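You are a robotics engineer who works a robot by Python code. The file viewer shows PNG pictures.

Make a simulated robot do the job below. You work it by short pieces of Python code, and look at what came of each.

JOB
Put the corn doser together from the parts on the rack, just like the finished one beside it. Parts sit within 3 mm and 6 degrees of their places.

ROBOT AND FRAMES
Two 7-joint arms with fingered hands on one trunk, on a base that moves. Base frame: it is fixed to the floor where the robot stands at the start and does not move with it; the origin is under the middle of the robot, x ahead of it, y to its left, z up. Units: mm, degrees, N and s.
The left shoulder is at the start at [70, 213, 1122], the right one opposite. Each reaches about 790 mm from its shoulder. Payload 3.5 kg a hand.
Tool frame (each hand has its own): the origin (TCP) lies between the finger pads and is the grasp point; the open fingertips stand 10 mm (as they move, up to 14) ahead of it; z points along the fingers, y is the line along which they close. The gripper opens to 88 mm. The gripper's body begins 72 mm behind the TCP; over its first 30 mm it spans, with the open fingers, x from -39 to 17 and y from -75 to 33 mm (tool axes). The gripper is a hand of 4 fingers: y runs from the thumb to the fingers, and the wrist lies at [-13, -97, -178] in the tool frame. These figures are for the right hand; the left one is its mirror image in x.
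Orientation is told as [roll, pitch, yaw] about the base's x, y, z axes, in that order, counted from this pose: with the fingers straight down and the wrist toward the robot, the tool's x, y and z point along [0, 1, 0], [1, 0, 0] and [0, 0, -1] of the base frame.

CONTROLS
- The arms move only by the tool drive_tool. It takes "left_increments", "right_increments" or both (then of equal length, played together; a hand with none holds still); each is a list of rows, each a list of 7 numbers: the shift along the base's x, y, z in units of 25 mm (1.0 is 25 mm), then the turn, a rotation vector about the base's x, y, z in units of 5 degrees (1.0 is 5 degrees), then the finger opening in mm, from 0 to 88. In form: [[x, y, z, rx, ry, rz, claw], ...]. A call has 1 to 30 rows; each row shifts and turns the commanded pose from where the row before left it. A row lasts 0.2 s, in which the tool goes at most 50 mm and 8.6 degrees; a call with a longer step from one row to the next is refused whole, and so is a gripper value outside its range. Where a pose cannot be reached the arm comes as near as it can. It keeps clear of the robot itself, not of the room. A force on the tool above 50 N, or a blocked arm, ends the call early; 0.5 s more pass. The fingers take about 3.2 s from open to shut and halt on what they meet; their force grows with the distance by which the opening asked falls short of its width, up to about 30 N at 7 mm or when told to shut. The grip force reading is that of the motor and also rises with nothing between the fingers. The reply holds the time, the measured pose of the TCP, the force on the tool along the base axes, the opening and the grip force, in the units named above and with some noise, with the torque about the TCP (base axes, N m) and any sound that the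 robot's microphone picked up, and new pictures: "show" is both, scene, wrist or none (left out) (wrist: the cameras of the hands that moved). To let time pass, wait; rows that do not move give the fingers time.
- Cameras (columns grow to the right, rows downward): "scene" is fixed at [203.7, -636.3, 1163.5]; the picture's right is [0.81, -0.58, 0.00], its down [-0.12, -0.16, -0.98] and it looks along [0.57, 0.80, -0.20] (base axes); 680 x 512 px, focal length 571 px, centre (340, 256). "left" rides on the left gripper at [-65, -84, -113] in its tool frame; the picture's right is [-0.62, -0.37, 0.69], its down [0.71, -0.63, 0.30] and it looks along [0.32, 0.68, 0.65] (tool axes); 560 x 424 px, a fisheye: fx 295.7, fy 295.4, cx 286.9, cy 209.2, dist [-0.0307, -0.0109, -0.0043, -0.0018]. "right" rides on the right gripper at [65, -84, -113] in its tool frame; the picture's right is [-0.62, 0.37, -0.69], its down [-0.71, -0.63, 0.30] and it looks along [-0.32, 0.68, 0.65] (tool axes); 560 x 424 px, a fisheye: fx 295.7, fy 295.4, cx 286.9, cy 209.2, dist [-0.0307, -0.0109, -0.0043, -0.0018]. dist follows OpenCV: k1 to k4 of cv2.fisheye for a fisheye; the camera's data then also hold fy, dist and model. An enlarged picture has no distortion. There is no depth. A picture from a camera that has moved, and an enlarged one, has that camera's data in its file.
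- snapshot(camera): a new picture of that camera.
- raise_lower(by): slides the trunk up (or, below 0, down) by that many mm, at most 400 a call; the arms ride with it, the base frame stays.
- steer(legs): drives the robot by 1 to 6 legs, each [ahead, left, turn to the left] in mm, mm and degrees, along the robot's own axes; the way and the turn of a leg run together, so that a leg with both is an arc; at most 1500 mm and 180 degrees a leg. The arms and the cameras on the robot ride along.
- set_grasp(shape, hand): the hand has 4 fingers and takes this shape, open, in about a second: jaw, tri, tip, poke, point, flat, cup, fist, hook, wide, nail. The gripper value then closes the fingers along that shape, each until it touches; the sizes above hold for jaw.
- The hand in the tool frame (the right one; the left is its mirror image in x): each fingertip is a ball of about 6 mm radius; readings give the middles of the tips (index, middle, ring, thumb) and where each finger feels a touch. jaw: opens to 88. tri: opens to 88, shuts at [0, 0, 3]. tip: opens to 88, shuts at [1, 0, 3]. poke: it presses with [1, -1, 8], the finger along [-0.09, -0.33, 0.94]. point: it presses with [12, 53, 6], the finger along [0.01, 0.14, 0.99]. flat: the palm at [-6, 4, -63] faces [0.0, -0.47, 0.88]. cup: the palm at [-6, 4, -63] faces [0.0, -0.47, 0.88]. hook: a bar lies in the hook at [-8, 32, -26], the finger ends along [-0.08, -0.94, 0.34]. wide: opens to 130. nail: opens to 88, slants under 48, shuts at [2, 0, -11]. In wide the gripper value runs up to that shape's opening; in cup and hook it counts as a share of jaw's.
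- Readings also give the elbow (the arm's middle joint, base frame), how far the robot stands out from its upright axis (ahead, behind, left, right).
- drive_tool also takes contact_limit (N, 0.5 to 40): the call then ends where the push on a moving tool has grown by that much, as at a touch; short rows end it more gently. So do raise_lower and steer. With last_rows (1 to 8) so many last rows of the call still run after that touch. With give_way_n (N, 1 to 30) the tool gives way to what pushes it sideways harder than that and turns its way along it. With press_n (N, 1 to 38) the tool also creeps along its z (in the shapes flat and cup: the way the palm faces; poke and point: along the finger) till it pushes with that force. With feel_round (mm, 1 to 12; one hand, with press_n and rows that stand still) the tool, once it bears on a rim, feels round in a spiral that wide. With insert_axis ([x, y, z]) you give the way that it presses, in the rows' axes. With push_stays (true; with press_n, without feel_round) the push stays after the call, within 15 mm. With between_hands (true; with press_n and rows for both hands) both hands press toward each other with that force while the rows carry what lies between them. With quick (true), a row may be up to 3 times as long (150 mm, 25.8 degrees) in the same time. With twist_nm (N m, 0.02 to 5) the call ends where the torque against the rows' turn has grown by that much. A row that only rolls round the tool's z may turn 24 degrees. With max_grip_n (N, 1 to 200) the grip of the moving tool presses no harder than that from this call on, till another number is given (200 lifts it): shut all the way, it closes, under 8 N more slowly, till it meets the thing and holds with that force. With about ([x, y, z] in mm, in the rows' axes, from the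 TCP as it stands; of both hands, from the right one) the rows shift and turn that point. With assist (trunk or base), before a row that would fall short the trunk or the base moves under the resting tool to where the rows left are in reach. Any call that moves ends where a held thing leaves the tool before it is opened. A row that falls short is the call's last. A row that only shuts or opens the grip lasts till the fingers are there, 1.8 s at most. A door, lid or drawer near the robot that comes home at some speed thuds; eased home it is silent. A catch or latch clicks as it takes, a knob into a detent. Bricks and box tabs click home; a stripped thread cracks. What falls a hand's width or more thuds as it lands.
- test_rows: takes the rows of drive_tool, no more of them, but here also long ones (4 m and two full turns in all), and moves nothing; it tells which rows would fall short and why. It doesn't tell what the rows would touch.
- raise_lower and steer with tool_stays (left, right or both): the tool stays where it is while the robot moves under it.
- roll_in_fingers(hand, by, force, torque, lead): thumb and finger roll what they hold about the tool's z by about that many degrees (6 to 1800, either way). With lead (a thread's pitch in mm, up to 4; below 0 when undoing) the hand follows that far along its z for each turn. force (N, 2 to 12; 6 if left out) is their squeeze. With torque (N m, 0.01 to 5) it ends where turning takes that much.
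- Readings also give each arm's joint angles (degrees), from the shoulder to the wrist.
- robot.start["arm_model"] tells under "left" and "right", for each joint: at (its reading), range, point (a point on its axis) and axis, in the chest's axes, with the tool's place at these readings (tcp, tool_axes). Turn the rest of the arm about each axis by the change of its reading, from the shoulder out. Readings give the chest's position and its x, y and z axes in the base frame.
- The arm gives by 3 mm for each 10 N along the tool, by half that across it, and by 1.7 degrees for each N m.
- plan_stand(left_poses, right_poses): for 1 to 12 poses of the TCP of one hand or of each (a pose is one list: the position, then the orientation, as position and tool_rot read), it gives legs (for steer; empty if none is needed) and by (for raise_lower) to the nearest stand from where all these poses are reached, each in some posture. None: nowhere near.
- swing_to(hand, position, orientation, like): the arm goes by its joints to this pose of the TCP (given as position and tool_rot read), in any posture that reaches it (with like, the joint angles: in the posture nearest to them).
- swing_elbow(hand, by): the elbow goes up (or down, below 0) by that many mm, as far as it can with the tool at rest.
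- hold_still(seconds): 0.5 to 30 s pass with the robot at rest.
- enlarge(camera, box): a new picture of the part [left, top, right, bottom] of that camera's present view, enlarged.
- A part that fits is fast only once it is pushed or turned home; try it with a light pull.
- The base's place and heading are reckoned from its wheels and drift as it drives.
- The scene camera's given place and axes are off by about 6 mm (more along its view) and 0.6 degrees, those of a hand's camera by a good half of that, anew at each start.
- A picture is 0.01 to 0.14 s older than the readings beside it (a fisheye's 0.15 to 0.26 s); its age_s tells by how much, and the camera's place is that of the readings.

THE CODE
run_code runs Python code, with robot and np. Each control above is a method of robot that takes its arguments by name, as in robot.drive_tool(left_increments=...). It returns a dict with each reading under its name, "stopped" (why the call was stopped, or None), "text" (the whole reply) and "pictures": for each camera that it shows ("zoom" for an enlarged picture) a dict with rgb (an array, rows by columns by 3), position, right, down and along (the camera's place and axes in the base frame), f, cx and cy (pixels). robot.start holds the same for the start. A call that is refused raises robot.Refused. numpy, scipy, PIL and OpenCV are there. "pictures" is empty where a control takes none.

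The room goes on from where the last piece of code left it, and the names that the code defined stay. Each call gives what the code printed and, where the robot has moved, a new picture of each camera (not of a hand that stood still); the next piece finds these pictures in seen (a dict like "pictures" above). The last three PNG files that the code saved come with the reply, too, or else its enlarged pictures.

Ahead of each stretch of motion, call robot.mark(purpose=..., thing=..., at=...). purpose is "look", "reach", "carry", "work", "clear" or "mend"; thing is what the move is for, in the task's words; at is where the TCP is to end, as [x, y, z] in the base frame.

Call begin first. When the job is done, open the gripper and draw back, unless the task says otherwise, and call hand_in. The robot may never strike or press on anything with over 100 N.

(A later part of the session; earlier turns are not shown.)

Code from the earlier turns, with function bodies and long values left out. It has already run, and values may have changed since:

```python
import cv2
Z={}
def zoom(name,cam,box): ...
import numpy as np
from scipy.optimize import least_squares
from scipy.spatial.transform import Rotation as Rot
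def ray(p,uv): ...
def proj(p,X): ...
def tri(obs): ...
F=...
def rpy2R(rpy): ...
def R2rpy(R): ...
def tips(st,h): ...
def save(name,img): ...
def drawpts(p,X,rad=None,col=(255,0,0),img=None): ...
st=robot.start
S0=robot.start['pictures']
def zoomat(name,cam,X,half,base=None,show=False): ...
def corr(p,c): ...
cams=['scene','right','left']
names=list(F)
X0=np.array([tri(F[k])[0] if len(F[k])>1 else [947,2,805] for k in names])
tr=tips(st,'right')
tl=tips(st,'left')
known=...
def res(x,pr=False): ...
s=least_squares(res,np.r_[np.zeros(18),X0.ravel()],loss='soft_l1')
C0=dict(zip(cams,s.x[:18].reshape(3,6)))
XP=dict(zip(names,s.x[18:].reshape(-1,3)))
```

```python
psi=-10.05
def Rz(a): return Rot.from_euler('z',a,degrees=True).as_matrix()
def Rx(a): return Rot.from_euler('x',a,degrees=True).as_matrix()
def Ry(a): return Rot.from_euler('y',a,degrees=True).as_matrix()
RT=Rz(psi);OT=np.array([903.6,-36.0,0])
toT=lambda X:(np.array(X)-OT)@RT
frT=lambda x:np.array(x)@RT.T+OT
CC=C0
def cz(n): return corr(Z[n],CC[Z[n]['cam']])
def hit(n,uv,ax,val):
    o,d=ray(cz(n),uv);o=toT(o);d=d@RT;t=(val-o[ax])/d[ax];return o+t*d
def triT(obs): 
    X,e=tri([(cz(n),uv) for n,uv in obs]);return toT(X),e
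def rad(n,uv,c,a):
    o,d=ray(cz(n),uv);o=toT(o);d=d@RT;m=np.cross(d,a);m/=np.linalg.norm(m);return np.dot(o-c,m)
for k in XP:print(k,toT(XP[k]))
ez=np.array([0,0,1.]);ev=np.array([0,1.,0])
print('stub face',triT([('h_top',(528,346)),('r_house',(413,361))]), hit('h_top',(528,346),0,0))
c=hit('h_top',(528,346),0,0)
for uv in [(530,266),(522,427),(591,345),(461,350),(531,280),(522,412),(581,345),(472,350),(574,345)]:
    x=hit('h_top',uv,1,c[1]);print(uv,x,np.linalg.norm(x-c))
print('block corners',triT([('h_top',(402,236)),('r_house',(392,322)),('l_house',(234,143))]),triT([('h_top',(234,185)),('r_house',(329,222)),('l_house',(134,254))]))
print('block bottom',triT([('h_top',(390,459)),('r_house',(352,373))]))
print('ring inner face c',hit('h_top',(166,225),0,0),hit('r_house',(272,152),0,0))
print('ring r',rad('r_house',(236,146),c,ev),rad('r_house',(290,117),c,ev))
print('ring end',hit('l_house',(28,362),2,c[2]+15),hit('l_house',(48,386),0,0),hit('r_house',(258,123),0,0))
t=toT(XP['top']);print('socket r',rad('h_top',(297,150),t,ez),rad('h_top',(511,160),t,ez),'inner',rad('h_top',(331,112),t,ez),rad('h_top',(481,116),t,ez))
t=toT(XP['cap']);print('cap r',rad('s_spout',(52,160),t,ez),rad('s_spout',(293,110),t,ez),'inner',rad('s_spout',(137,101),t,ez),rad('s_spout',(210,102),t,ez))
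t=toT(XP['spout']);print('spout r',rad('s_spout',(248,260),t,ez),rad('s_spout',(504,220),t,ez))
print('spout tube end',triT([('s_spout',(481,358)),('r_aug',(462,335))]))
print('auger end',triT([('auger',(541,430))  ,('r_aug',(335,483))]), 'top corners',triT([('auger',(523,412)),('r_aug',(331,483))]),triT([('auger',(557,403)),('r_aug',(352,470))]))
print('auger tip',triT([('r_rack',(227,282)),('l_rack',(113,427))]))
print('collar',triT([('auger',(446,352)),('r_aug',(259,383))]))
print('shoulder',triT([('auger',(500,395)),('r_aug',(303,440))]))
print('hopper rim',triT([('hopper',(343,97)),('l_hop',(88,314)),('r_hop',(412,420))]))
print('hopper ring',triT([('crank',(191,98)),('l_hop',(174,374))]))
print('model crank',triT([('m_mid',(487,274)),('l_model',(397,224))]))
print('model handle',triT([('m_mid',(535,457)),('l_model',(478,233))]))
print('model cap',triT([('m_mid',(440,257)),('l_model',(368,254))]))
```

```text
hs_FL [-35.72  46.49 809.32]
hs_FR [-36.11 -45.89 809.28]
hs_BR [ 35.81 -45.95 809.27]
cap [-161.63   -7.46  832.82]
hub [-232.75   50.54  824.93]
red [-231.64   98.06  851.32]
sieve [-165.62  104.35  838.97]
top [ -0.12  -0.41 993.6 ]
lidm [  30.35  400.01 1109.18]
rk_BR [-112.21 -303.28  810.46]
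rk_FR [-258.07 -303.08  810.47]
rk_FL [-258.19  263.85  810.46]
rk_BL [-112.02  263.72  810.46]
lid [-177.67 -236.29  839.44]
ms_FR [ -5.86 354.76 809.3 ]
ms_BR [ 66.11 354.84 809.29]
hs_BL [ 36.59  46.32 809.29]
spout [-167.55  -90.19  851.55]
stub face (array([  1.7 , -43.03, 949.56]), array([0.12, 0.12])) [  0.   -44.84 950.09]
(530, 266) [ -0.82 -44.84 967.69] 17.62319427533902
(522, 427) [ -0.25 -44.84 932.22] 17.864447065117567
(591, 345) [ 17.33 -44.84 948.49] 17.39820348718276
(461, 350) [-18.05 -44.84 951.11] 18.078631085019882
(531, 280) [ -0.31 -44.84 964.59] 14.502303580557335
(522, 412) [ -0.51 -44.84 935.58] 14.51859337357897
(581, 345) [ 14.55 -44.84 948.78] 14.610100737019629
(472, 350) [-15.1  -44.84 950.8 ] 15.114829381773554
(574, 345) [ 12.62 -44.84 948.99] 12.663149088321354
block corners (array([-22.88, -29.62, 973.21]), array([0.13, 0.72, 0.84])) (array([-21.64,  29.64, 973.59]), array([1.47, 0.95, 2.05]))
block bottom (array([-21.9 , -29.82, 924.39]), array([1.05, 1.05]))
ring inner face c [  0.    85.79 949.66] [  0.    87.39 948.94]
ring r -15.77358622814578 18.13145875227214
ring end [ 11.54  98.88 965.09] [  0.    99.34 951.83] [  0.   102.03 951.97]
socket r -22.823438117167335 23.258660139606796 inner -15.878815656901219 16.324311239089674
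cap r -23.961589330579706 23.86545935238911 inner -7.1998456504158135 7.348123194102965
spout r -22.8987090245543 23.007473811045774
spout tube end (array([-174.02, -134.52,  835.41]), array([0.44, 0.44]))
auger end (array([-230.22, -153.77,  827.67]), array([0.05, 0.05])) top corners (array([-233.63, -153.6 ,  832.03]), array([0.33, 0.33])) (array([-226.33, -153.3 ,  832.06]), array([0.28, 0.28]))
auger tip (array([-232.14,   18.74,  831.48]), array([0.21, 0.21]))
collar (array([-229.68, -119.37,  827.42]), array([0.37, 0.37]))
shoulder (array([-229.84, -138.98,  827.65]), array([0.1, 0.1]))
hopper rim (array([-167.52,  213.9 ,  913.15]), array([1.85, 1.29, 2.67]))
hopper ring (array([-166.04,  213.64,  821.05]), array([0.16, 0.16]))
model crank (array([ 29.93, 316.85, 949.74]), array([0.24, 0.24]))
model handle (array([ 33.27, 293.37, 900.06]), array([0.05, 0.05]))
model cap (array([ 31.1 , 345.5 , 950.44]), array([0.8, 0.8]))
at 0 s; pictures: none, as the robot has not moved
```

```python
from scipy.ndimage import map_coordinates, gaussian_filter
RZV=Rx(-90)   # local z -> +v (y)
def rev(name,o,R,prof,use=True,solid=True,skip=()):
    return dict(k='rev',name=name,o=np.array(o,float),R=R,prof=np.array(prof,float),use=use,solid=solid,skip=skip)
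def box(name,o,R,lo,hi,use=True,solid=True):
    return dict(k='box',name=name,o=np.array(o,float),R=R,lo=np.array(lo,float),hi=np.array(hi,float),use=use,solid=solid)
def cylp(r,z0,z1,c0=0,c1=0,ri=0,i0=0,i1=0):
    p=[(ri,z0+i0),(ri+i0,z0)] if i0 else [(ri,z0)]
    p+=[(r-c0,z0),(r,z0+c0)] if c0 else [(r,z0)]
    p+=[(r,z1-c1),(r-c1,z1)] if c1 else [(r,z1)]
    p+=[(ri+i1,z1),(ri,z1-i1)] if i1 else [(ri,z1)]
    return p
def place(sol,o,R):
    out=[]
    for s in sol:
        s=dict(s);s['o']=o+R@s['o'];s['R']=R@s['R'];out.append(s)
    return out
def inside(s,X):
    L=(X-s['o'])@s['R']
    if s['k']=='box': return np.all((L>s['lo']+.15)&(L<s['hi']-.15),-1)
    r=np.hypot(L[...,0],L[...,1]);z=L[...,2];P=s['prof'];ins=np.zeros(r.shape,bool)
    m=(r<P[:,0].max()-.1)&(z>P[:,1].min()+.1)&(z<P[:,1].max()-.1)
    if not m.any():return ins
    r=r[m];z=z[m];tot=np.ones(r.shape,bool)
    for dr in (-.1,.1):
        a=np.zeros(r.shape,bool);rr=np.abs(r+dr)
        for (r0,z0),(r1,z1) in zip(P,np.roll(P,-1,0)):
            if z0==z1:continue
            a^=((z0>z)!=(z1>z))&(rr<r0+(z-z0)*(r1-r0)/(z1-z0))
        tot&=a
    ins[m]=tot;return ins
def evalS(s,q):
    if s['k']=='box': L=s['lo']+q*(s['hi']-s['lo'])
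    else:
        P=s['prof'];i=q[:,0].astype(int);rz=P[i]+q[:,1:2]*(P[(i+1)%len(P)]-P[i])
        L=np.c_[rz[:,0]*np.cos(q[:,2]),rz[:,0]*np.sin(q[:,2]),rz[:,1]]
    return s['o']+L@s['R'].T
def samples(s,cam,step=1.5):
    c=(cam-s['o'])@s['R'];Q=[];D=[];W=[]
    if s['k']=='box':
        for ax in range(3):
            o=[a for a in range(3) if a!=ax]
            for i in (0,1):
                for j in (0,1):
                    f1=c[o[0]]>s['hi'][o[0]] if i else c[o[0]]<s['lo'][o[0]]
                    f2=c[o[1]]>s['hi'][o[1]] if j else c[o[1]]<s['lo'][o[1]]
                    if not(f1 or f2) and s['solid']:continue
                    n=max(4,int((s['hi'][ax]-s['lo'][ax])/step/1.5))
                    if s['hi'][ax]-s['lo'][ax]<.5: continue
                    for t in np.linspace(.15,.85,n):
                        q=np.zeros(3);q[ax]=t;q[o[0]]=i;q[o[1]]=j;d=np.zeros(3);d[ax]=.01
                        Q.append(q);D.append(d);W.append(1 if f1!=f2 else .5)
    else:
        P=s['prof'];n=len(P);E=np.roll(P,-1,0)-P;Ln=np.linalg.norm(E,axis=1);N=np.c_[E[:,1],-E[:,0]]/np.maximum(Ln,1e-9)[:,None]
        cr=np.hypot(c[0],c[1]);ca=np.arctan2(c[1],c[0])
        for i in range(n):
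            r,z=P[i]
            if r>0 and i not in s['skip']:
                th=np.linspace(0,2*np.pi,int(np.clip(2*np.pi*r/step,36,120)),endpoint=False)
                f=lambda k:N[k,0]*(cr*np.cos(th-ca)-r)+N[k,1]*(c[2]-z)>0
                f1,f2=f(i-1),f(i);sharp=N[i-1]@N[i]<.3
                for t,a,b in zip(th,f1,f2):
                    if a!=b:Q.append([i,0,t]);D.append([0,0,.01]);W.append(1)
                    elif a:Q.append([i,0,t]);D.append([0,0,.01]);W.append(.5 if sharp else (.3 if min(Ln[i-1],Ln[i])>1.8 else 0))
            if abs(N[i,0])>.2 and Ln[i]>2.9 and P[i,0]+P[(i+1)%n,0]>0:
                k=(r-N[i,1]/N[i,0]*(c[2]-z))/cr
                if abs(k)<1:
                    for sg in(-1,1):
                        for t in np.linspace(.1,.9,max(3,int(Ln[i]/step))):
                            Q.append([i,t,ca+sg*np.arccos(k)]);D.append([0,.01,0]);W.append(1)
    return np.array(Q,float).reshape(-1,3),np.array(D,float).reshape(-1,3),np.array(W,float)
TS=np.r_[np.arange(.5,12,.7),np.arange(12,60,1.5),np.arange(60,260,3)]
def visible(sols,X,cam):
    d=cam-X;D=np.linalg.norm(d,axis=1);d/=D[:,None];v=np.ones(len(X),bool)
    for s in sols:
        if not s['solid']:continue
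        if s['k']=='box':c=s['o']+s['R']@(s['lo']+s['hi'])/2;rr=np.linalg.norm(s['hi']-s['lo'])/2
        else:
            P=s['prof'];zc=(P[:,1].min()+P[:,1].max())/2;c=s['o']+s['R'][:,2]*zc;rr=np.hypot(P[:,0],P[:,1]-zc).max()
        t=np.clip(((c-X)*d).sum(1),0,D);m=v&(np.linalg.norm(X+t[:,None]*d-c,axis=1)<rr)
        if m.any():
            Y=X[m,None]+d[m,None]*np.minimum(TS[None],D[m,None])[...,None];v[np.where(m)[0][inside(s,Y).any(1)]]=False
    return v
def vis_samples(p,sols,only=None):
    out=[];H,W=p['rgb'].shape[:2]
    for j,s in enumerate(sols):
        if not s['use'] or (only and not any(s['name'].startswith(o) for o in only)):continue
        Q,D,w=samples(s,p['position'])
        if not len(Q):continue
        X=evalS(s,Q);uv=proj(p,X)
        m=(uv[:,0]>3)&(uv[:,0]<W-3)&(uv[:,1]>3)&(uv[:,1]<H-3)&((X-p['position'])@p['along']>5)
        if not m.any():continue
        Q,D,w,X,uv=Q[m],D[m],w[m],X[m],uv[m]
        m=visible(sols,X,p['position'])
        if 'mask' in p: m&=p['mask'][uv[:,1].astype(int),uv[:,0].astype(int)]==0
        if not m.any():continue
        Q,D,w,X,uv=Q[m],D[m],w[m],X[m],uv[m]
        t=proj(p,evalS(s,Q+D))-uv;t/=np.maximum(np.linalg.norm(t,axis=1),1e-9)[:,None]
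        n=np.c_[-t[:,1],t[:,0]]
        J=np.stack([((proj(p,X+e*.1)-uv)*n).sum(1)*10 for e in np.eye(3)],1)
        out.append(dict(j=j,name=s['name'],Q=Q,w=w,uv=uv,n=n,sc=np.linalg.norm(J,axis=1)))
    return out
def match(p,vs,win,thr=2.0):
    if 'sm' not in p['cache']:p['cache']['sm']=[gaussian_filter(p['rgb'][...,c].astype(np.float32),.8) for c in range(3)]
    sm=p['cache']['sm'];out=[]
    for v in vs:
        wp=np.maximum(win*v['sc'],1.5);K=int(np.ceil(wp.max()))+2;s=np.arange(-K,K+.01,.25)
        P=v['uv'][:,None]+v['n'][:,None]*s[None,:,None]-.5;t=np.c_[v['n'][:,1],-v['n'][:,0]][:,None]
        I=np.stack([sum(map_coordinates(c,[(P+a*t)[...,1],(P+a*t)[...,0]],order=1,mode='nearest') for a in(-1.5,0,1.5))/3 for c in sm],-1)
        g=np.zeros(I.shape[:2]);g[:,3:-3]=np.linalg.norm(I[:,6:]-I[:,:-6],axis=-1)/1.5
        pk=np.zeros(g.shape,bool);pk[:,1:-1]=(g[:,1:-1]>=g[:,:-2])&(g[:,1:-1]>g[:,2:])
        sco=np.where(pk&(np.abs(s)[None]<=wp[:,None])&(g>thr),np.sqrt(g)*np.exp(-.5*(s[None]/wp[:,None])**2*1.5),0)
        k=sco.argmax(1);ok=(sco.max(1)>0)&(v['w']>0);gg=g[np.arange(len(k)),k]
        if ok.any():out.append(dict(j=v['j'],name=v['name'],Q=v['Q'][ok],n=v['n'][ok],sc=v['sc'][ok],w=(v['w']*np.minimum(1,gg/8))[ok],m=(v['uv']+v['n']*s[k][:,None])[ok]))
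    return out
I3=np.eye(3);O3=np.zeros(3)
P=dict(psi=-10.05,hx=903.6,hy=-36.,za=949.7,zr=809.5,
 stub_r=18,stub_v=-44.,bore=13.,ring_r=17.8,ring_v0=86.,ring_v1=100.,sock_r=23.,sock_i=14.5,sock_h=44.,blk_u=23.,blk_v=30.,blk_t=24.,blk_b=-25.5,
 cap_r=24.,cap_h=23.,cap_i=7.3, sp_r=23.,sp_h=42.,sp_tz=26.,sp_tr=13.,sp_tl=45.,sp_ti=10.,
 col_r=17.5,col_t=4.,sh_r=6.5,sh_l=20.,sq=4.,sq_l=34.5,fl_r=12.,au_l=139.,core=4.,
 hub_r=10.,hub_h=15.,cr_l=50.,hd_r=8.,hd_h=42.,arm_w=7.,arm_t=6.,hole=4.4,
 sv_r=41.,sv_t=3.,sv_kr=8.,sv_kh=20.,lid_r=48.,lid_t=4.,lid_kr=10.,lid_kh=22.,hop_r=46.,hop_h=103.,hop_b=7.,neck_r=18.)
def g_house(P,n='h'):
    return [rev(n+'_stub',O3,RZV,cylp(P['stub_r'],P['stub_v'],-29,.7,0,P['bore'],1.8,0),skip=(4,5)),
      rev(n+'_ring',O3,RZV,cylp(P['ring_r'],P['ring_v0'],P['ring_v1'],0,.7,P['bore']),skip=(0,)),
      rev(n+'_sock',O3,I3,cylp(P['sock_r'],P['blk_t'],P['sock_h'],0,.7,P['sock_i'],0,1.8),skip=(0,)),
      box(n+'_blk',O3,I3,[-P['blk_u'],-P['blk_v'],P['blk_b']],[P['blk_u'],P['blk_v'],P['blk_t']]),
      box(n+'_post',O3,I3,[-20,-20,-145],[20,20,-25],use=False)]
def g_cap(P,n='cap'): return [rev(n,O3,I3,cylp(P['cap_r'],0,P['cap_h'],.5,.5,P['cap_i']),skip=(0,))]
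def g_spout(P,n='spout'): return [rev(n,O3,I3,cylp(P['sp_r'],0,P['sp_h'],.5,.7)),rev(n+'_tube',[0,0,P['sp_tz']],Rx(90),cylp(P['sp_tr'],18,P['sp_tl'],0,.5,P['sp_ti']),skip=(0,1))]
def g_auger(P,n='auger'):
    # origin: outer face of collar, local y toward tip
    return [rev(n+'_col',O3,RZV,cylp(P['col_r'],0,P['col_t'],.6,.6)),rev(n+'_sh',O3,RZV,cylp(P['sh_r'],-P['sh_l'],0,.8,0),skip=(3,)),
      box(n+'_sq',O3,I3,[-P['sq'],-P['sq_l'],-P['sq']],[P['sq'],-P['sh_l'],P['sq']]),rev(n+'_core',O3,RZV,cylp(P['core'],P['col_t'],P['au_l'],0,.5),skip=(1,))]
def g_crank(P,n='crank'):
    return [rev(n+'_hub',O3,I3,cylp(P['hub_r'],0,P['hub_h'])),rev(n+'_hd',[0,P['cr_l'],0],I3,cylp(P['hd_r'],P['arm_t'],P['hd_h'],0,2)),
      box(n+'_arm',O3,I3,[-P['arm_w'],7,0],[P['arm_w'],P['cr_l']+7,P['arm_t']]),box(n+'_hole',O3,I3,[-P['hole'],-P['hole'],P['hub_h']],[P['hole'],P['hole'],P['hub_h']+.01],solid=False)]
def g_sieve(P,n='sieve'): return [rev(n,O3,I3,cylp(P['sv_r'],0,P['sv_t'])),rev(n+'_k',O3,I3,cylp(P['sv_kr'],P['sv_t'],P['sv_kh'],0,1))]
def g_lid(P,n='lid'): return [rev(n,O3,I3,cylp(P['lid_r'],0,P['lid_t'],0,1)),rev(n+'_k',O3,I3,cylp(P['lid_kr'],P['lid_t'],P['lid_kh'],0,1.5))]
def g_hopper(P,n='hopper'): return [rev(n+'_band',O3,I3,cylp(P['hop_r'],P['hop_h']-P['hop_b'],P['hop_h'],0,0,P['hop_r']-.4))]
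G=dict(cap=g_cap,spout=g_spout,auger=g_auger,crank=g_crank,sieve=g_sieve,lid=g_lid,hopper=g_hopper)
def setpose(key,pos,rv=(0,0,0)):
    for i,a in enumerate('uvz'):P[f'{key}.{a}']=float(pos[i])
    for i,a in enumerate('abc'):P[f'{key}.{a}']=float(rv[i])
def getpose(P,key):
    return np.array([P[f'{key}.{a}'] for a in 'uvz']),Rot.from_rotvec(np.radians([P[f'{key}.{a}'] for a in 'abc'])).as_matrix()@NOM.get(key,I3)
NOM={}
setpose('cap0',[-161.6,-7.5,0]);setpose('spout0',[-167.5,-90.2,0],[0,0,-8.3]);setpose('auger0',[-229.9,-119.3,18.1]);setpose('crank0',[-232.7,50,0],[0,0,-1.3])
setpose('sieve0',[-165.6,104.3,9.5]);setpose('lid0',[-177.7,-236.3,8]);setpose('hopper0',[-166,213.6,0])
setpose('M',[30.2,400.5,0])
for k,pos,R in [('cap',[0,-31.5,0],Rx(90)),('spout',[0,86,0],Ry(180)@Rx(-90)),('auger',[0,-48.5,0],I3),('crank',[0,-68.5,0],Ry(180)@Rx(90)),('hopper',[0,0,34],I3),('sieve',[0,0,108],I3),('lid',[0,0,137.5],I3)]:
    setpose(k+'M',pos);NOM[k+'M']=R
P['crankM.b']=-3
for c in cams:
    for i in range(6):P[f'{c}.{i}']=float(C0[c][i])
STATE={k:('rack',k+'0') for k in G}
for k in Z: Z[k]['state']=dict(STATE);Z[k]['cache']={};Z[k]['stand']=0
def frame(P): return np.array([P['hx'],P['hy'],P['za']]),Rz(P['psi'])
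def standT(P,k):
    # maps reported frame at stand k to the model frame
    if f'st{k}.x' not in P: return O3,I3
    R=Rot.from_rotvec(np.radians([P[f'st{k}.a'],P[f'st{k}.b'],P[f'st{k}.c']])).as_matrix();c=np.array([800.,0,900])
    return c-R@c+np.array([P[f'st{k}.x'],P[f'st{k}.y'],P[f'st{k}.z']]),R
def shotT(P,p):
    t,R=standT(P,p['stand']);k=p.get('shot')
    if k and k+'.u' in P:
        d,Rd=getpose(P,k);c=p['tool'][p['cam']][0];t=t+R@(c-Rd@c+d);R=R@Rd
    return t,R
def camP(P,p):
    q=corr(p,np.array([P[f"{p['cam']}.{i}"] for i in range(6)]))
    if p['cam']!='scene':
        t,R=shotT(P,p);q['position']=t+R@q['position']
        for a in('right','down','along'):q[a]=R@q[a]
    return q
def world(P,p):
    o,R=frame(P);sol=place(g_house(P),o,R)
    for k,(mode,key) in p['state'].items():
        t,Rp=getpose(P,key)
        if mode=='rack':sol+=place(G[k](P),o+R@(t+[0,0,P['zr']-P['za']]),R@Rp)
        elif mode=='house':sol+=place(G[k](P),o+R@t,R@Rp)
        else:
            tp,Rt=p['tool'][mode];ts,Rs=shotT(P,dict(p,cam=mode,shot=p['shots'][mode]));tp=ts+Rs@tp;Rt=Rs@Rt
            sol+=place(G[k](P),tp+Rt@t,Rt@Rp)
    if p.get('withM'):
        tm,Rm=getpose(P,'M');om=o+R@tm;Rm=R@Rm;sol+=place(g_house(P,'Mh'),om,Rm)
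        for k in G:
            t,Rp=getpose(P,k+'M');sol+=place(G[k](P,'M'+k),om+Rm@t,Rm@Rp)
    return sol
for k in('m_mid','m_top','l_model','s_mfoot','r_hop','z1'):Z[k]['withM']=True
def overlay(n,only=None,scale=1):
    p=camP(P,Z[n]);img=p['rgb'].copy()
    if scale!=1:img=cv2.resize(img,None,fx=scale,fy=scale,interpolation=cv2.INTER_CUBIC)
    for v in vis_samples(p,world(P,Z[n]),only):
        for uv,w in zip(v['uv']*scale,v['w']):
            cv2.circle(img,(int((uv[0]-.5)*16),int((uv[1]-.5)*16)),14,(255,0,0) if w==1 else (0,255,255),-1,cv2.LINE_AA,4)
    return img
def sheet(name,imgs,cols=2):
    h=max(i.shape[0] for i in imgs);w=max(i.shape[1] for i in imgs);cols=min(cols,len(imgs));rows=-(-len(imgs)//cols)
    S=np.zeros((h*rows,w*cols,3),np.uint8)
    for k,i in enumerate(imgs):S[k//cols*h:k//cols*h+i.shape[0],k%cols*w:k%cols*w+i.shape[1]]=i
    save(name,S)
import time;t0=time.time()
sheet('a',[overlay(n) for n in('h_top','m_mid','m_top','auger')]); sheet('b',[overlay(n) for n in('crank','hopper','s_lid','l_house')]); print(time.time()-t0)
```

```text
2.2396373748779297
at 0 s; pictures: a.png, b.png
```

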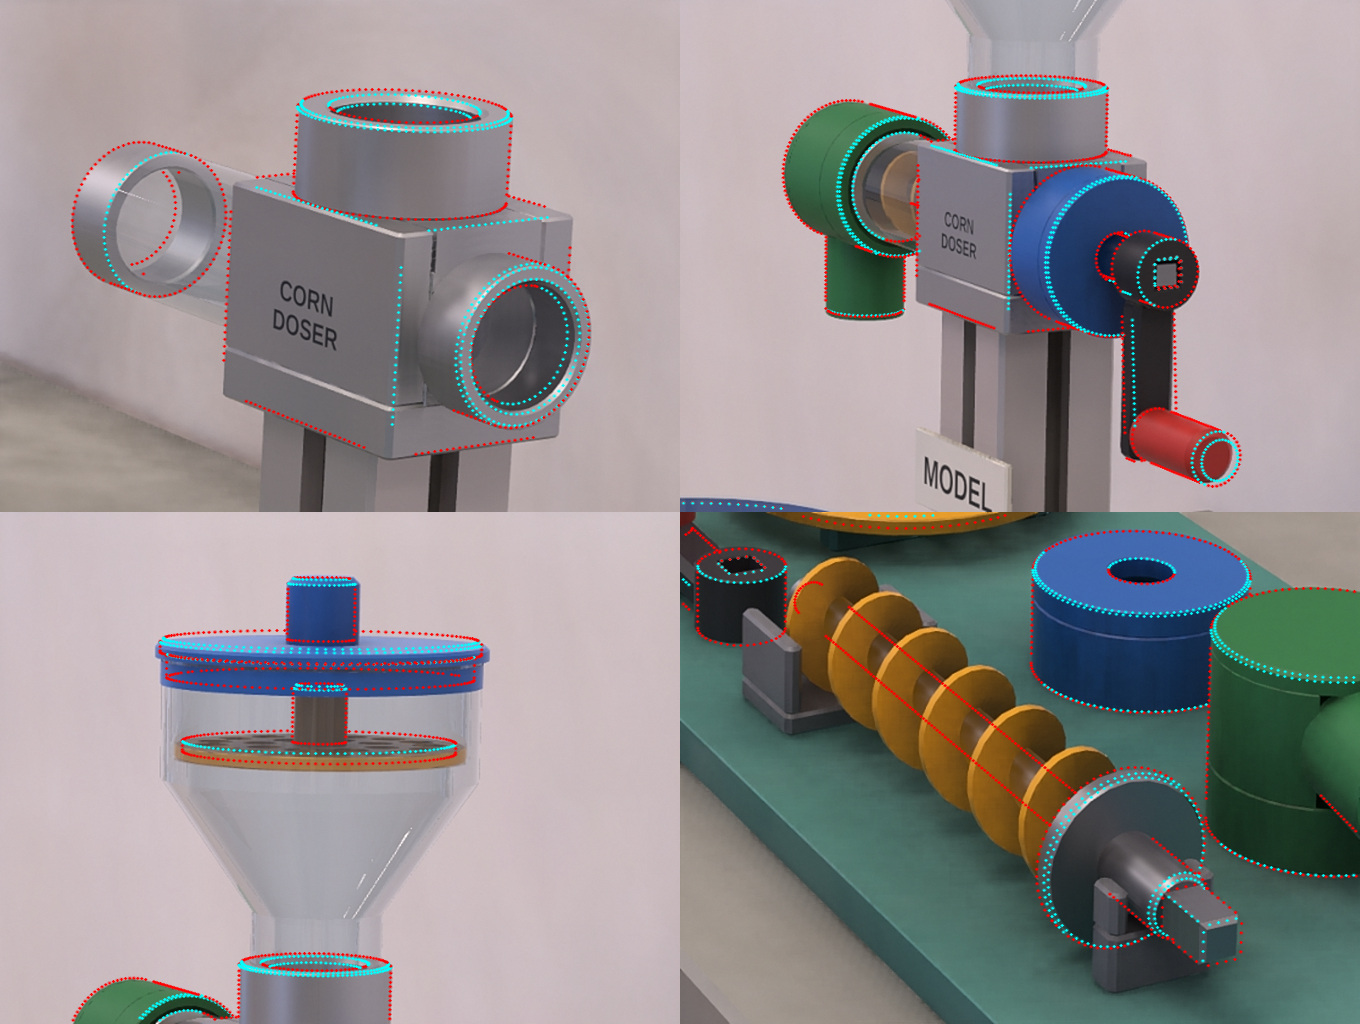

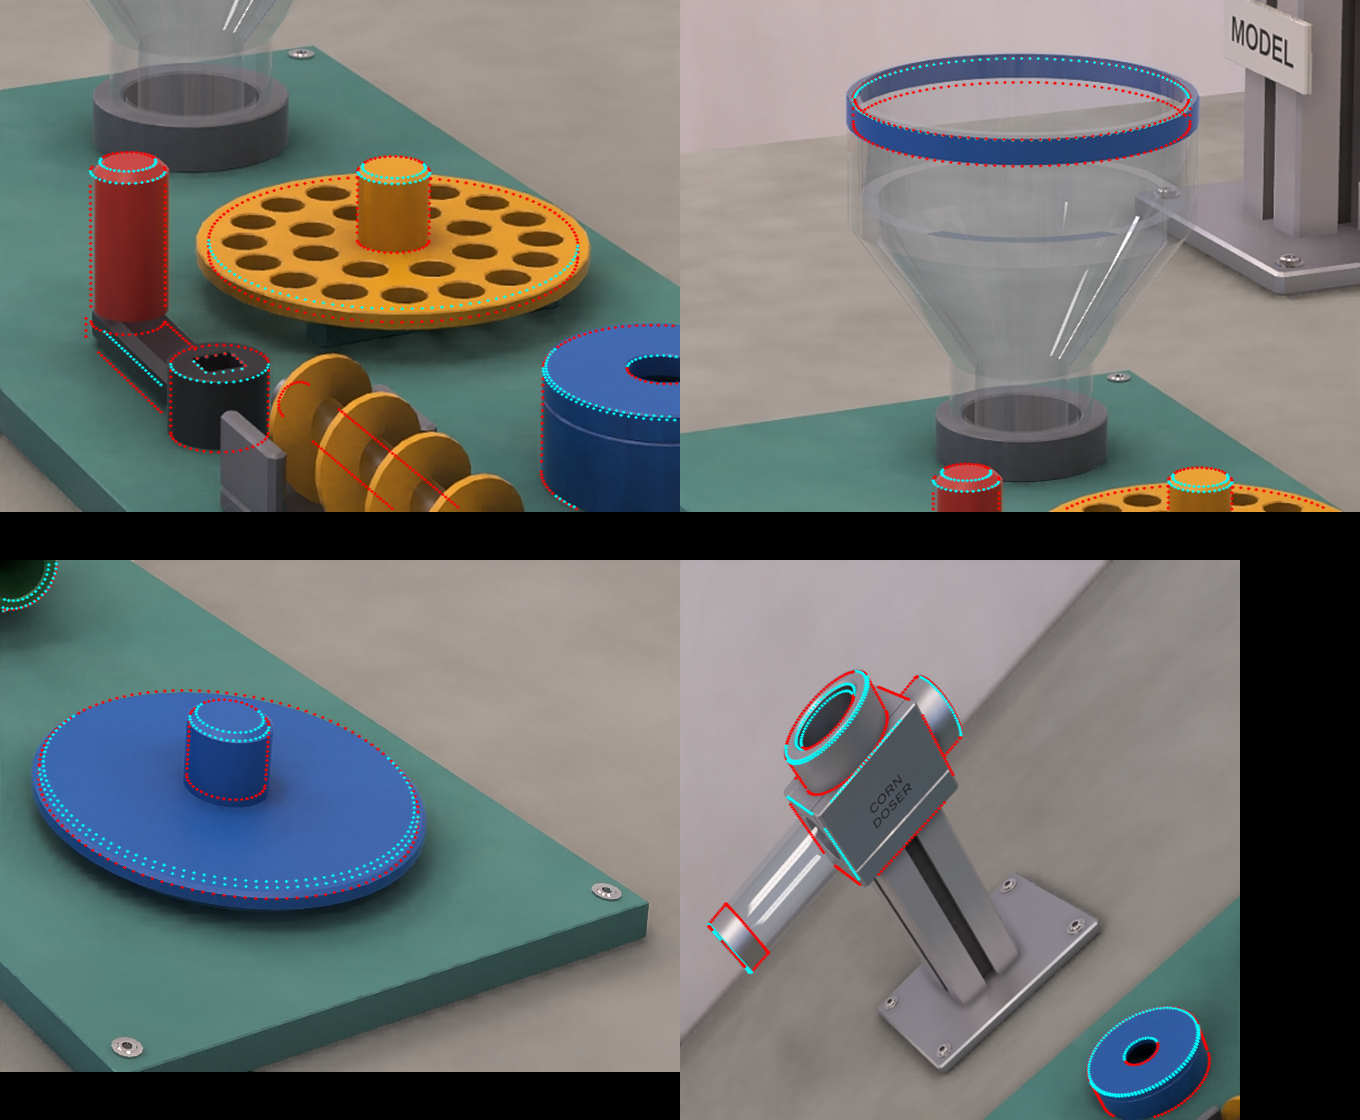

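```python
def gam(img,g=.55): return (255*(img/255.)**g).astype(np.uint8)
def tag(k): Z[k]['state']=dict(STATE);Z[k]['cache']={};Z[k]['stand']=0
for c in cams:
    zoomat(c[0]+'_crank',c,frT([-232,75,826]),38);tag(c[0]+'_crank')
zoomat('l_mcr','left',frT([30,325,935]),50);tag('l_mcr');Z['l_mcr']['withM']=True
sheet('a',[gam(Z[n]['rgb']) for n in('s_crank','r_crank','l_crank','l_mcr')])
zoomat('r_tip','right',frT([-230,5,826]),35);tag('r_tip')
zoomat('l_tip','left',frT([-230,5,826]),35);tag('l_tip')
zoomat('l_col','left',frT([-230,-125,826]),40);tag('l_col')
zoomat('r_col','right',frT([-230,-125,826]),35);tag('r_col')
sheet('b',[gam(Z[n]['rgb'],.8) for n in('r_tip','l_tip','l_col','r_col')])
```

```text
at 0 s; pictures: a.png, b.png
```

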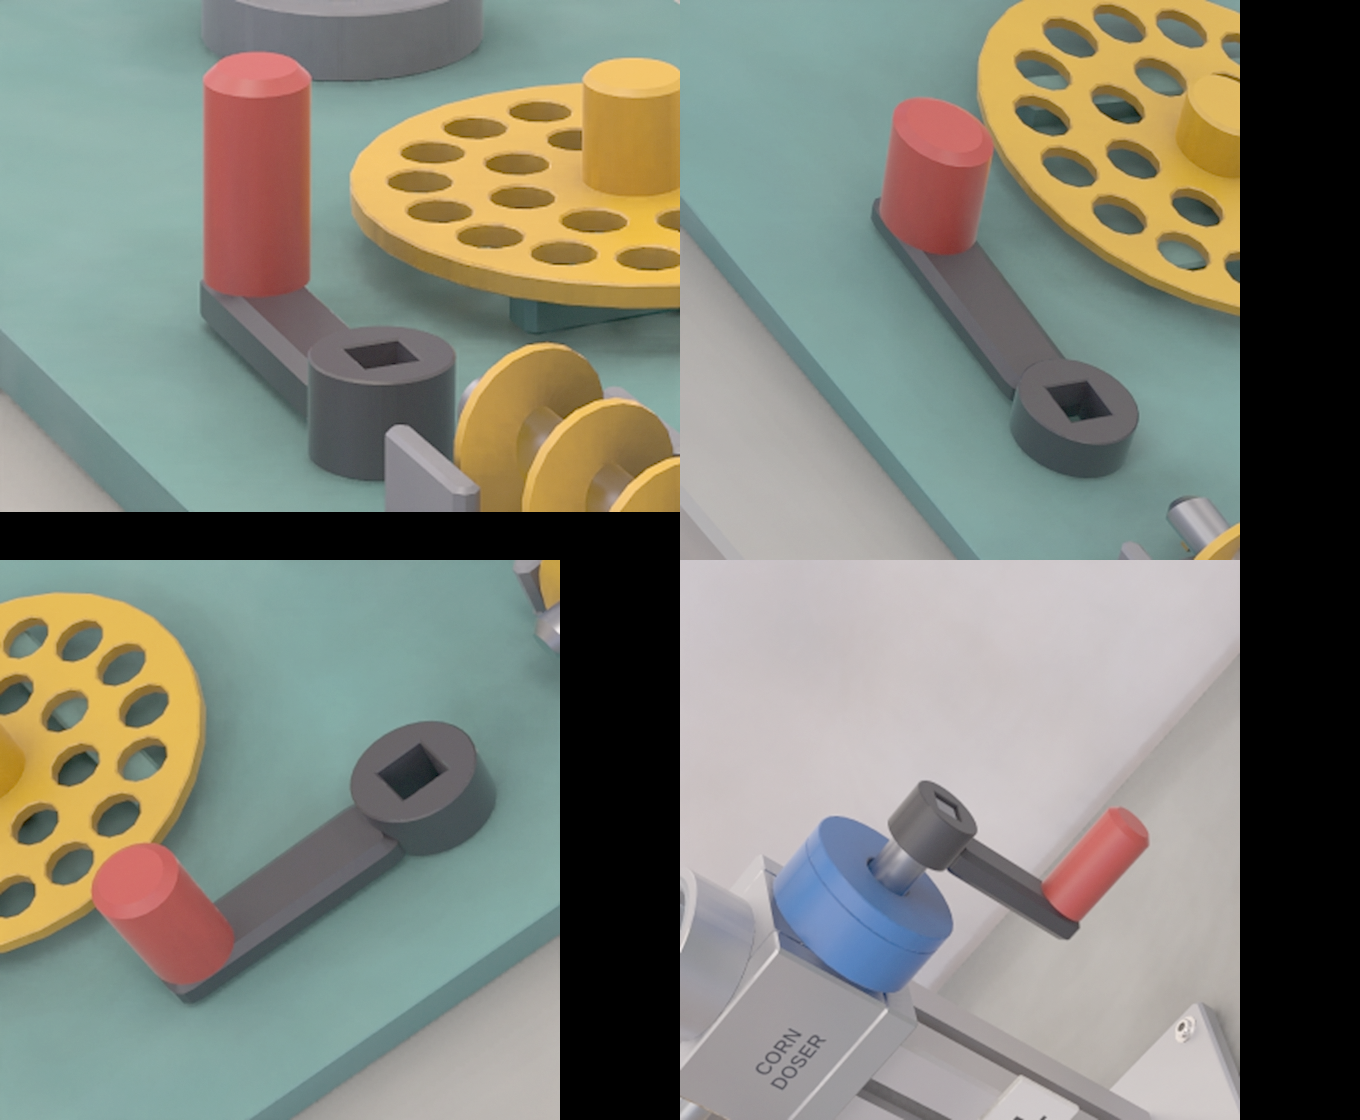

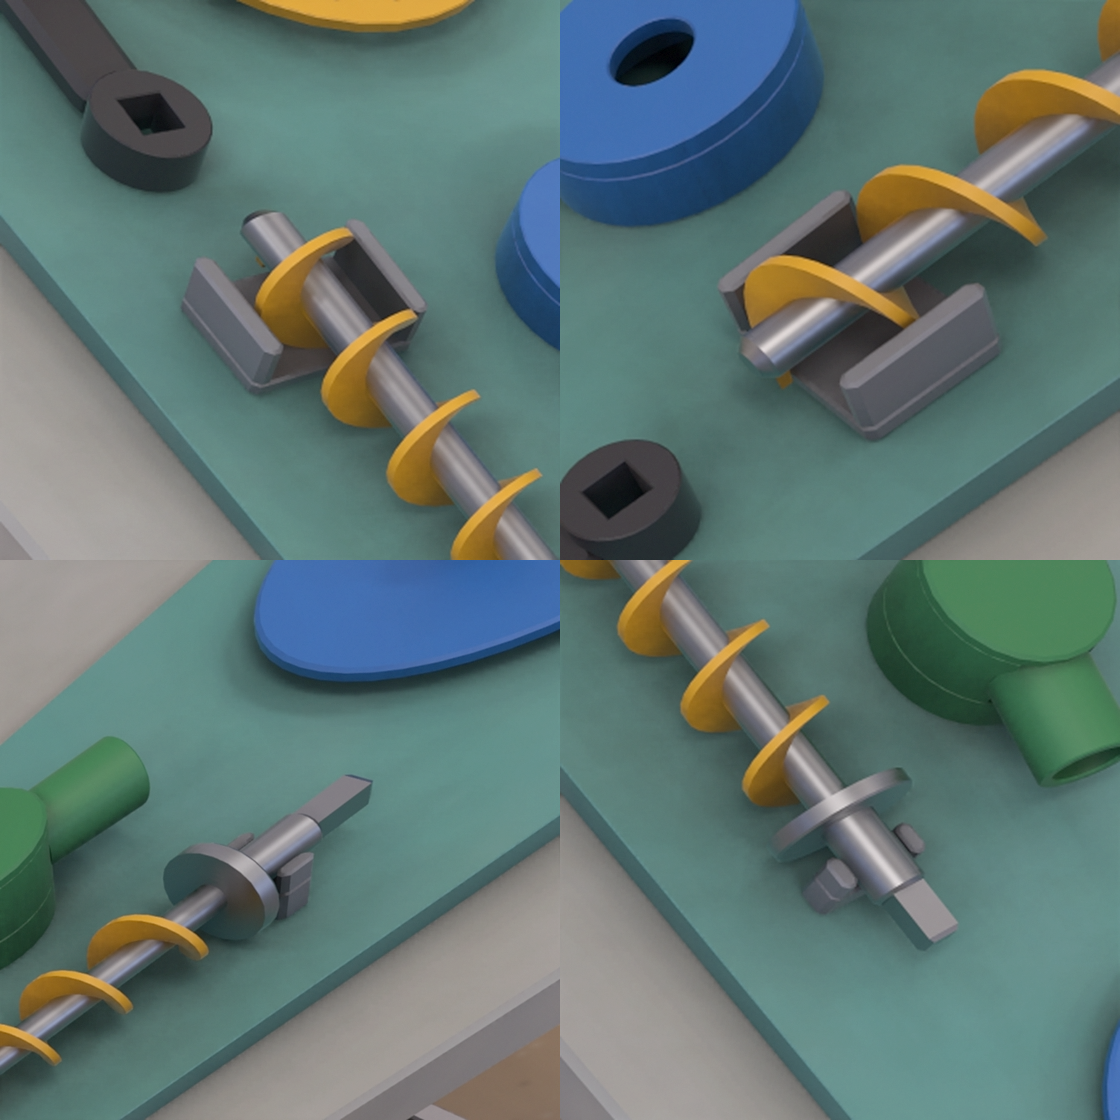

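```python
_inside,_evalS,_samples=inside,evalS,samples
def helix(name,o,R,r,z0,z1,pitch,ph,t): return dict(k='hel',name=name,o=np.array(o,float),R=R,prof=np.array([[0,z0],[r,z0],[r,z1],[0,z1]],float),r=r,z0=z0,z1=z1,pitch=pitch,ph=ph,t=t,use=True,solid=True)
def inside(s,X):
    if s['k']!='hel':return _inside(s,X)
    L=(X-s['o'])@s['R'];r=np.hypot(L[...,0],L[...,1]);th=np.arctan2(L[...,1],L[...,0]);p=abs(s['pitch'])
    dz=(L[...,2]-s['ph']-th/2/np.pi*s['pitch']+p/2)%p-p/2
    return (r<s['r']-.15)&(L[...,2]>s['z0'])&(L[...,2]<s['z1'])&(np.abs(dz)<s['t']/2-.1)
def evalS(s,q):
    if s['k']!='hel':return _evalS(s,q)
    th=q[:,2];L=np.c_[s['r']*np.cos(th),s['r']*np.sin(th),s['ph']+th/2/np.pi*s['pitch']+q[:,0]*s['t']/2]
    return s['o']+L@s['R'].T
def samples(s,cam,step=1.5):
    if s['k']!='hel':return _samples(s,cam,step)
    c=(cam-s['o'])@s['R'];z=np.linspace(s['z0']+2,s['z1']-2,240);th=(z-s['ph'])/s['pitch']*2*np.pi;Q=[];W=[]
    for sg in(-1,1):
        q=np.c_[sg+0*th,0*th,th];L=(evalS(s,q)-s['o'])@s['R'];d=c-L;k=s['pitch']/2/np.pi/s['r']
        f1=d[:,0]*np.cos(th)+d[:,1]*np.sin(th)>0;f2=sg*(d[:,2]+k*(d[:,0]*np.sin(th)-d[:,1]*np.cos(th)))>0
        m=f1!=f2;Q+=list(q[m]);W+=[1]*m.sum()
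    Q=np.array(Q).reshape(-1,3);return Q,np.tile([0,0,.01],(len(Q),1)),np.array(W,float)
def g_auger(P,n='auger'):
    return [rev(n+'_col',O3,RZV,cylp(P['col_r'],0,P['col_t'],.6,.6)),rev(n+'_sh',O3,RZV,cylp(P['sh_r'],-P['sh_l'],0,.8,0),skip=(3,)),
      box(n+'_sq',O3,I3,[-P['sq'],-P['sq_l'],-P['sq']],[P['sq'],-P['sh_l'],P['sq']]),rev(n+'_core',O3,RZV,cylp(P['core'],P['col_t'],P['au_l'],0,2),skip=(1,),use=n[0]!='M')]+(
      [helix(n+'_fl',O3,RZV,P['fl_r'],14,134,P['pitch'],P['ph'],P['fl_t'])] if n[0]!='M' else [])
def g_crank(P,n='crank'):
    return [rev(n+'_hub',O3,I3,cylp(P['hub_r'],0,P['hub_h'])),rev(n+'_hd',[0,P['cr_l'],0],I3,cylp(P['hd_r'],P['arm_t'],P['hd_h'],0,2)),
      box(n+'_arm',O3,I3,[-P['arm_w'],10,1.5],[P['arm_w'],P['cr_l']+6,P['arm_t']-1.5]),box(n+'_arm2',O3,I3,[-P['arm_w']+1.5,8,0],[P['arm_w']-1.5,P['cr_l']+4.5,P['arm_t']],use=False),
      box(n+'_hole',O3,I3,[-P['hole'],-P['hole'],P['hub_h']],[P['hole'],P['hole'],P['hub_h']+.01],solid=False)]
def g_house(P,n='h'):
    return [rev(n+'_stub',O3,RZV,cylp(P['stub_r'],P['stub_v'],-29,.5,0,P['bore'],1.0,0),skip=(4,5)),
      rev(n+'_ring',O3,RZV,cylp(P['ring_r'],P['ring_v0'],P['ring_v1'],0,.5,P['bore']),skip=(0,)),
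      rev(n+'_sock',O3,I3,cylp(P['sock_r'],P['blk_t'],P['sock_h'],0,.5,P['sock_i'],0,1.5),skip=(0,)),
      box(n+'_blk',O3,I3,[-P['blk_u'],-P['blk_v'],P['blk_b']],[P['blk_u'],P['blk_v'],P['blk_t']]),
      box(n+'_post',O3,I3,[-20,-20,-145],[20,20,-25],use=False)]
P.update(lid_r=49.7,lid_kh=24.,hop_r=48.,hop_h=103.5,sv_r=43.5,sv_t=3.7,arm_w=6.,arm_t=8.,hub_h=14.,hd_h=40.,zr=810.,pitch=20.,ph=0.,fl_t=2.,fl_r=13.,bore=14.,sock_i=16.)
P.update({'lid0.z':5.5,'sieve0.z':8.5,'auger0.z':17.6,'crank0.z':.7,'crank0.c':-2,'hopperM.z':32.,'lidM.z':135.7,'sieveM.z':107})
# find helix phase from the orange mask
def orange(img):
    f=img.astype(float);return (f[...,0]>1.2*f[...,1])&(f[...,1]>1.6*f[...,2])&(f[...,0]>70)
best=[]
for pitch in(-20,20):
  for ph in np.arange(0,20,.5):
    Q=dict(P,pitch=pitch,ph=ph,fl_r=11.);sc=0
    for n in('r_aug','r_tip','l_tip'):
        s=[s for s in world(Q,Z[n]) if s['name']=='auger_fl'][0];z=np.linspace(20,130,300)
        uv=proj(camP(P,Z[n]),evalS(s,np.c_[0*z,0*z,(z-ph)/pitch*2*np.pi]));sc+=map_coordinates(orange(Z[n]['rgb'])*1.,uv[:,::-1].T,order=0).sum()
    best.append((sc,pitch,ph))
print(sorted(best)[-3:]);_,P['pitch'],P['ph']=max(best);P['pitch']=float(P['pitch'])
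PTS={k:v for k,v in F.items() if k[:3] in('hs_','rk_','ms_')}
P.update(hs_u=36.,hs_v=46.,hs_z=809.3,rk_u0=-258.1,rk_u1=-112.1,rk_v0=-303.2,rk_v1=263.8,rk_z=810.5)
def ptX(P,k):
    o,R=frame(P);a=k[3]=='B';b=k[4]=='L'
    if k[0]=='r':x=np.array([P['rk_u1' if a else 'rk_u0'],P['rk_v1' if b else 'rk_v0'],P['rk_z']-P['za']])
    else:
        x=np.array([P['hs_u']*(2*a-1),P['hs_v']*(2*b-1),P['hs_z']-P['za']])
        if k[0]=='m':t,Rm=getpose(P,'M');x=t+Rm@x
    return o+R@x
PRI={}
for c,sg in zip(cams,([4,4,7,.4,.4,.4],[2.2,2.2,3.5,.22,.22,.22],[2.2,2.2,3.5,.22,.22,.22])):
    for i in range(6):PRI[f'{c}.{i}']=(0,sg[i])
class Track(dict):
    def __getitem__(s,k): s.used.add(k);return dict.__getitem__(s,k)
def fit(imgs,free,wins=(1.5,.8,.5),only=None,extra=True,sig=.3,weak=3.,quiet=False):
    free=list(dict.fromkeys(free));x0={k:P[k] for k in free}
    for win in wins:
        blocks=[]
        for n in imgs:
            p=camP(P,Z[n]);M=match(p,vis_samples(p,world(P,Z[n]),Z[n].get('only') if only is None else only),win)
            if not M:continue
            def f(Q,n=n,M=M):
                p=camP(Q,Z[n]);S=world(Q,Z[n]);uv=proj(p,np.vstack([evalS(S[m['j']],m['Q']) for m in M]))
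                return ((uv-np.vstack([m['m'] for m in M]))*np.vstack([m['n'] for m in M])).sum(1)/np.concatenate([m['sc'] for m in M])
            sc=np.concatenate([m['sc'] for m in M]);s1=np.hypot(.12,.4/sc)
            blocks.append((n,f,np.concatenate([m['w'] for m in M])/s1/3,1.3*s1))
        if extra:
            def f(Q):
                r=[]
                for k,v in PTS.items():
                    for n,uv in v:r+=list(proj(camP(Q,Z[n]),ptX(Q,k))[0]-uv)
                for n,uv,X in known:
                    q=camP(Q,Z[n]);t,R=shotT(Q,Z[n]);X=t+R@X;r+=list((proj(q,X)[0]-uv)*np.linalg.norm(X-q['position'])/q['f']/1.5)
                return np.array(r)
            blocks.append(('pts',f,1.3,1.5))
        for it in range(2):
            H=np.zeros((len(free),)*2);g=np.zeros(len(free));lin=[]
            for n,f,w,c in blocks:
                T=Track(P);T.used=set();r=f(T);idx=[i for i,k in enumerate(free) if k in T.used]
                if not idx:continue
                J=np.stack([(f(dict(P,**{free[i]:P[free[i]]+.01}))-r)/.01 for i in idx],1);lin.append((n,r,J,idx,w,c))
            dx=np.zeros(len(free))
            for irls in range(6):
                H[:]=0;g[:]=0
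                for n,r,J,idx,w,c in lin:
                    e=r+J@dx[idx];W=w**2/(1+(e/c)**2);H[np.ix_(idx,idx)]+=J.T@(J*W[:,None]);g[idx]+=J.T@(W*r)
                for i,k in enumerate(free):
                    m,s=PRI.get(k,(x0[k],weak));H[i,i]+=1/s**2;g[i]+=(P[k]-m)/s**2
                dx=-np.linalg.solve(H,g)
            for i,k in enumerate(free):P[k]+=dx[i]
            if np.abs(dx).max()<.5:break
    sd=np.sqrt(np.diag(np.linalg.inv(H)))
    if not quiet:
        print(' '.join(f'{n}:{np.median(np.abs(r+J@dx[idx])):.2f}({len(r)})' for n,r,J,idx,w,c in lin))
        print(', '.join(f'{k}={P[k]:.2f}~{s:.2f}' for k,s in zip(free,sd)))
    return dict(zip(free,sd))
def keys(k,s='uvzabc'): return [f'{k}.{a}' for a in s]
GEO='stub_r stub_v bore ring_r ring_v0 ring_v1 sock_r sock_i sock_h blk_u blk_v blk_t blk_b cap_r cap_h cap_i sp_r sp_h sp_tz sp_tr sp_tl sp_ti col_r col_t sh_r sh_l sq sq_l fl_r au_l core hub_r hub_h cr_l hd_r hd_h arm_w arm_t hole sv_r sv_t sv_kr sv_kh lid_r lid_t lid_kr lid_kh hop_r hop_h hop_b pitch ph fl_t'.split()
RACK=keys('cap0','uv')+keys('spout0','uvc')+keys('auger0')+keys('crank0','uvzc')+keys('sieve0','uvz')+keys('lid0','uvz')+keys('hopper0','uv')
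MOD=keys('M','uv')+keys('capM','v')+keys('spoutM','vb')+keys('augerM','vb')+keys('crankM','vb')+keys('hopperM','z')+keys('sieveM','z')+keys('lidM','z')
FR=['psi','hx','hy','za','zr','hs_u','hs_v','hs_z','rk_u0','rk_u1','rk_v0','rk_v1','rk_z']
CAM=[f'{c}.{i}' for c in cams for i in range(6)]
IM0=['m_mid','m_top','h_top','auger','crank','hopper','r_house','l_model','l_house','l_hop','s_lid','r_lid','s_spout','r_aug','s_crank','r_crank','l_crank','l_mcr','r_tip','l_tip','l_col','r_col','r_hop','r_rack','l_rack']
t0=time.time();fit(IM0,GEO+RACK+MOD+FR,wins=(1.5,1.));fit(IM0,GEO+RACK+MOD+FR+CAM,wins=(.7,.5));print(time.time()-t0)
sheet('a',[overlay(n) for n in('h_top','m_mid','m_top','auger')]);sheet('b',[overlay(n) for n in('crank','l_mcr','r_aug','l_tip')])
```

```text
Traceback (most recent call last):
  File "code14", line 45, in <module>
    s=[s for s in world(Q,Z[n]) if s['name']=='auger_fl'][0];z=np.linspace(20,130,300)
      ~~~~~~~~~~~~~~~~~~~~~~~~~~~~~~~~~~~~~~~~~~~~~~~~~~~^^^
IndexError: list index out of range
at 0 s; pictures: none, as the robot has not moved
```

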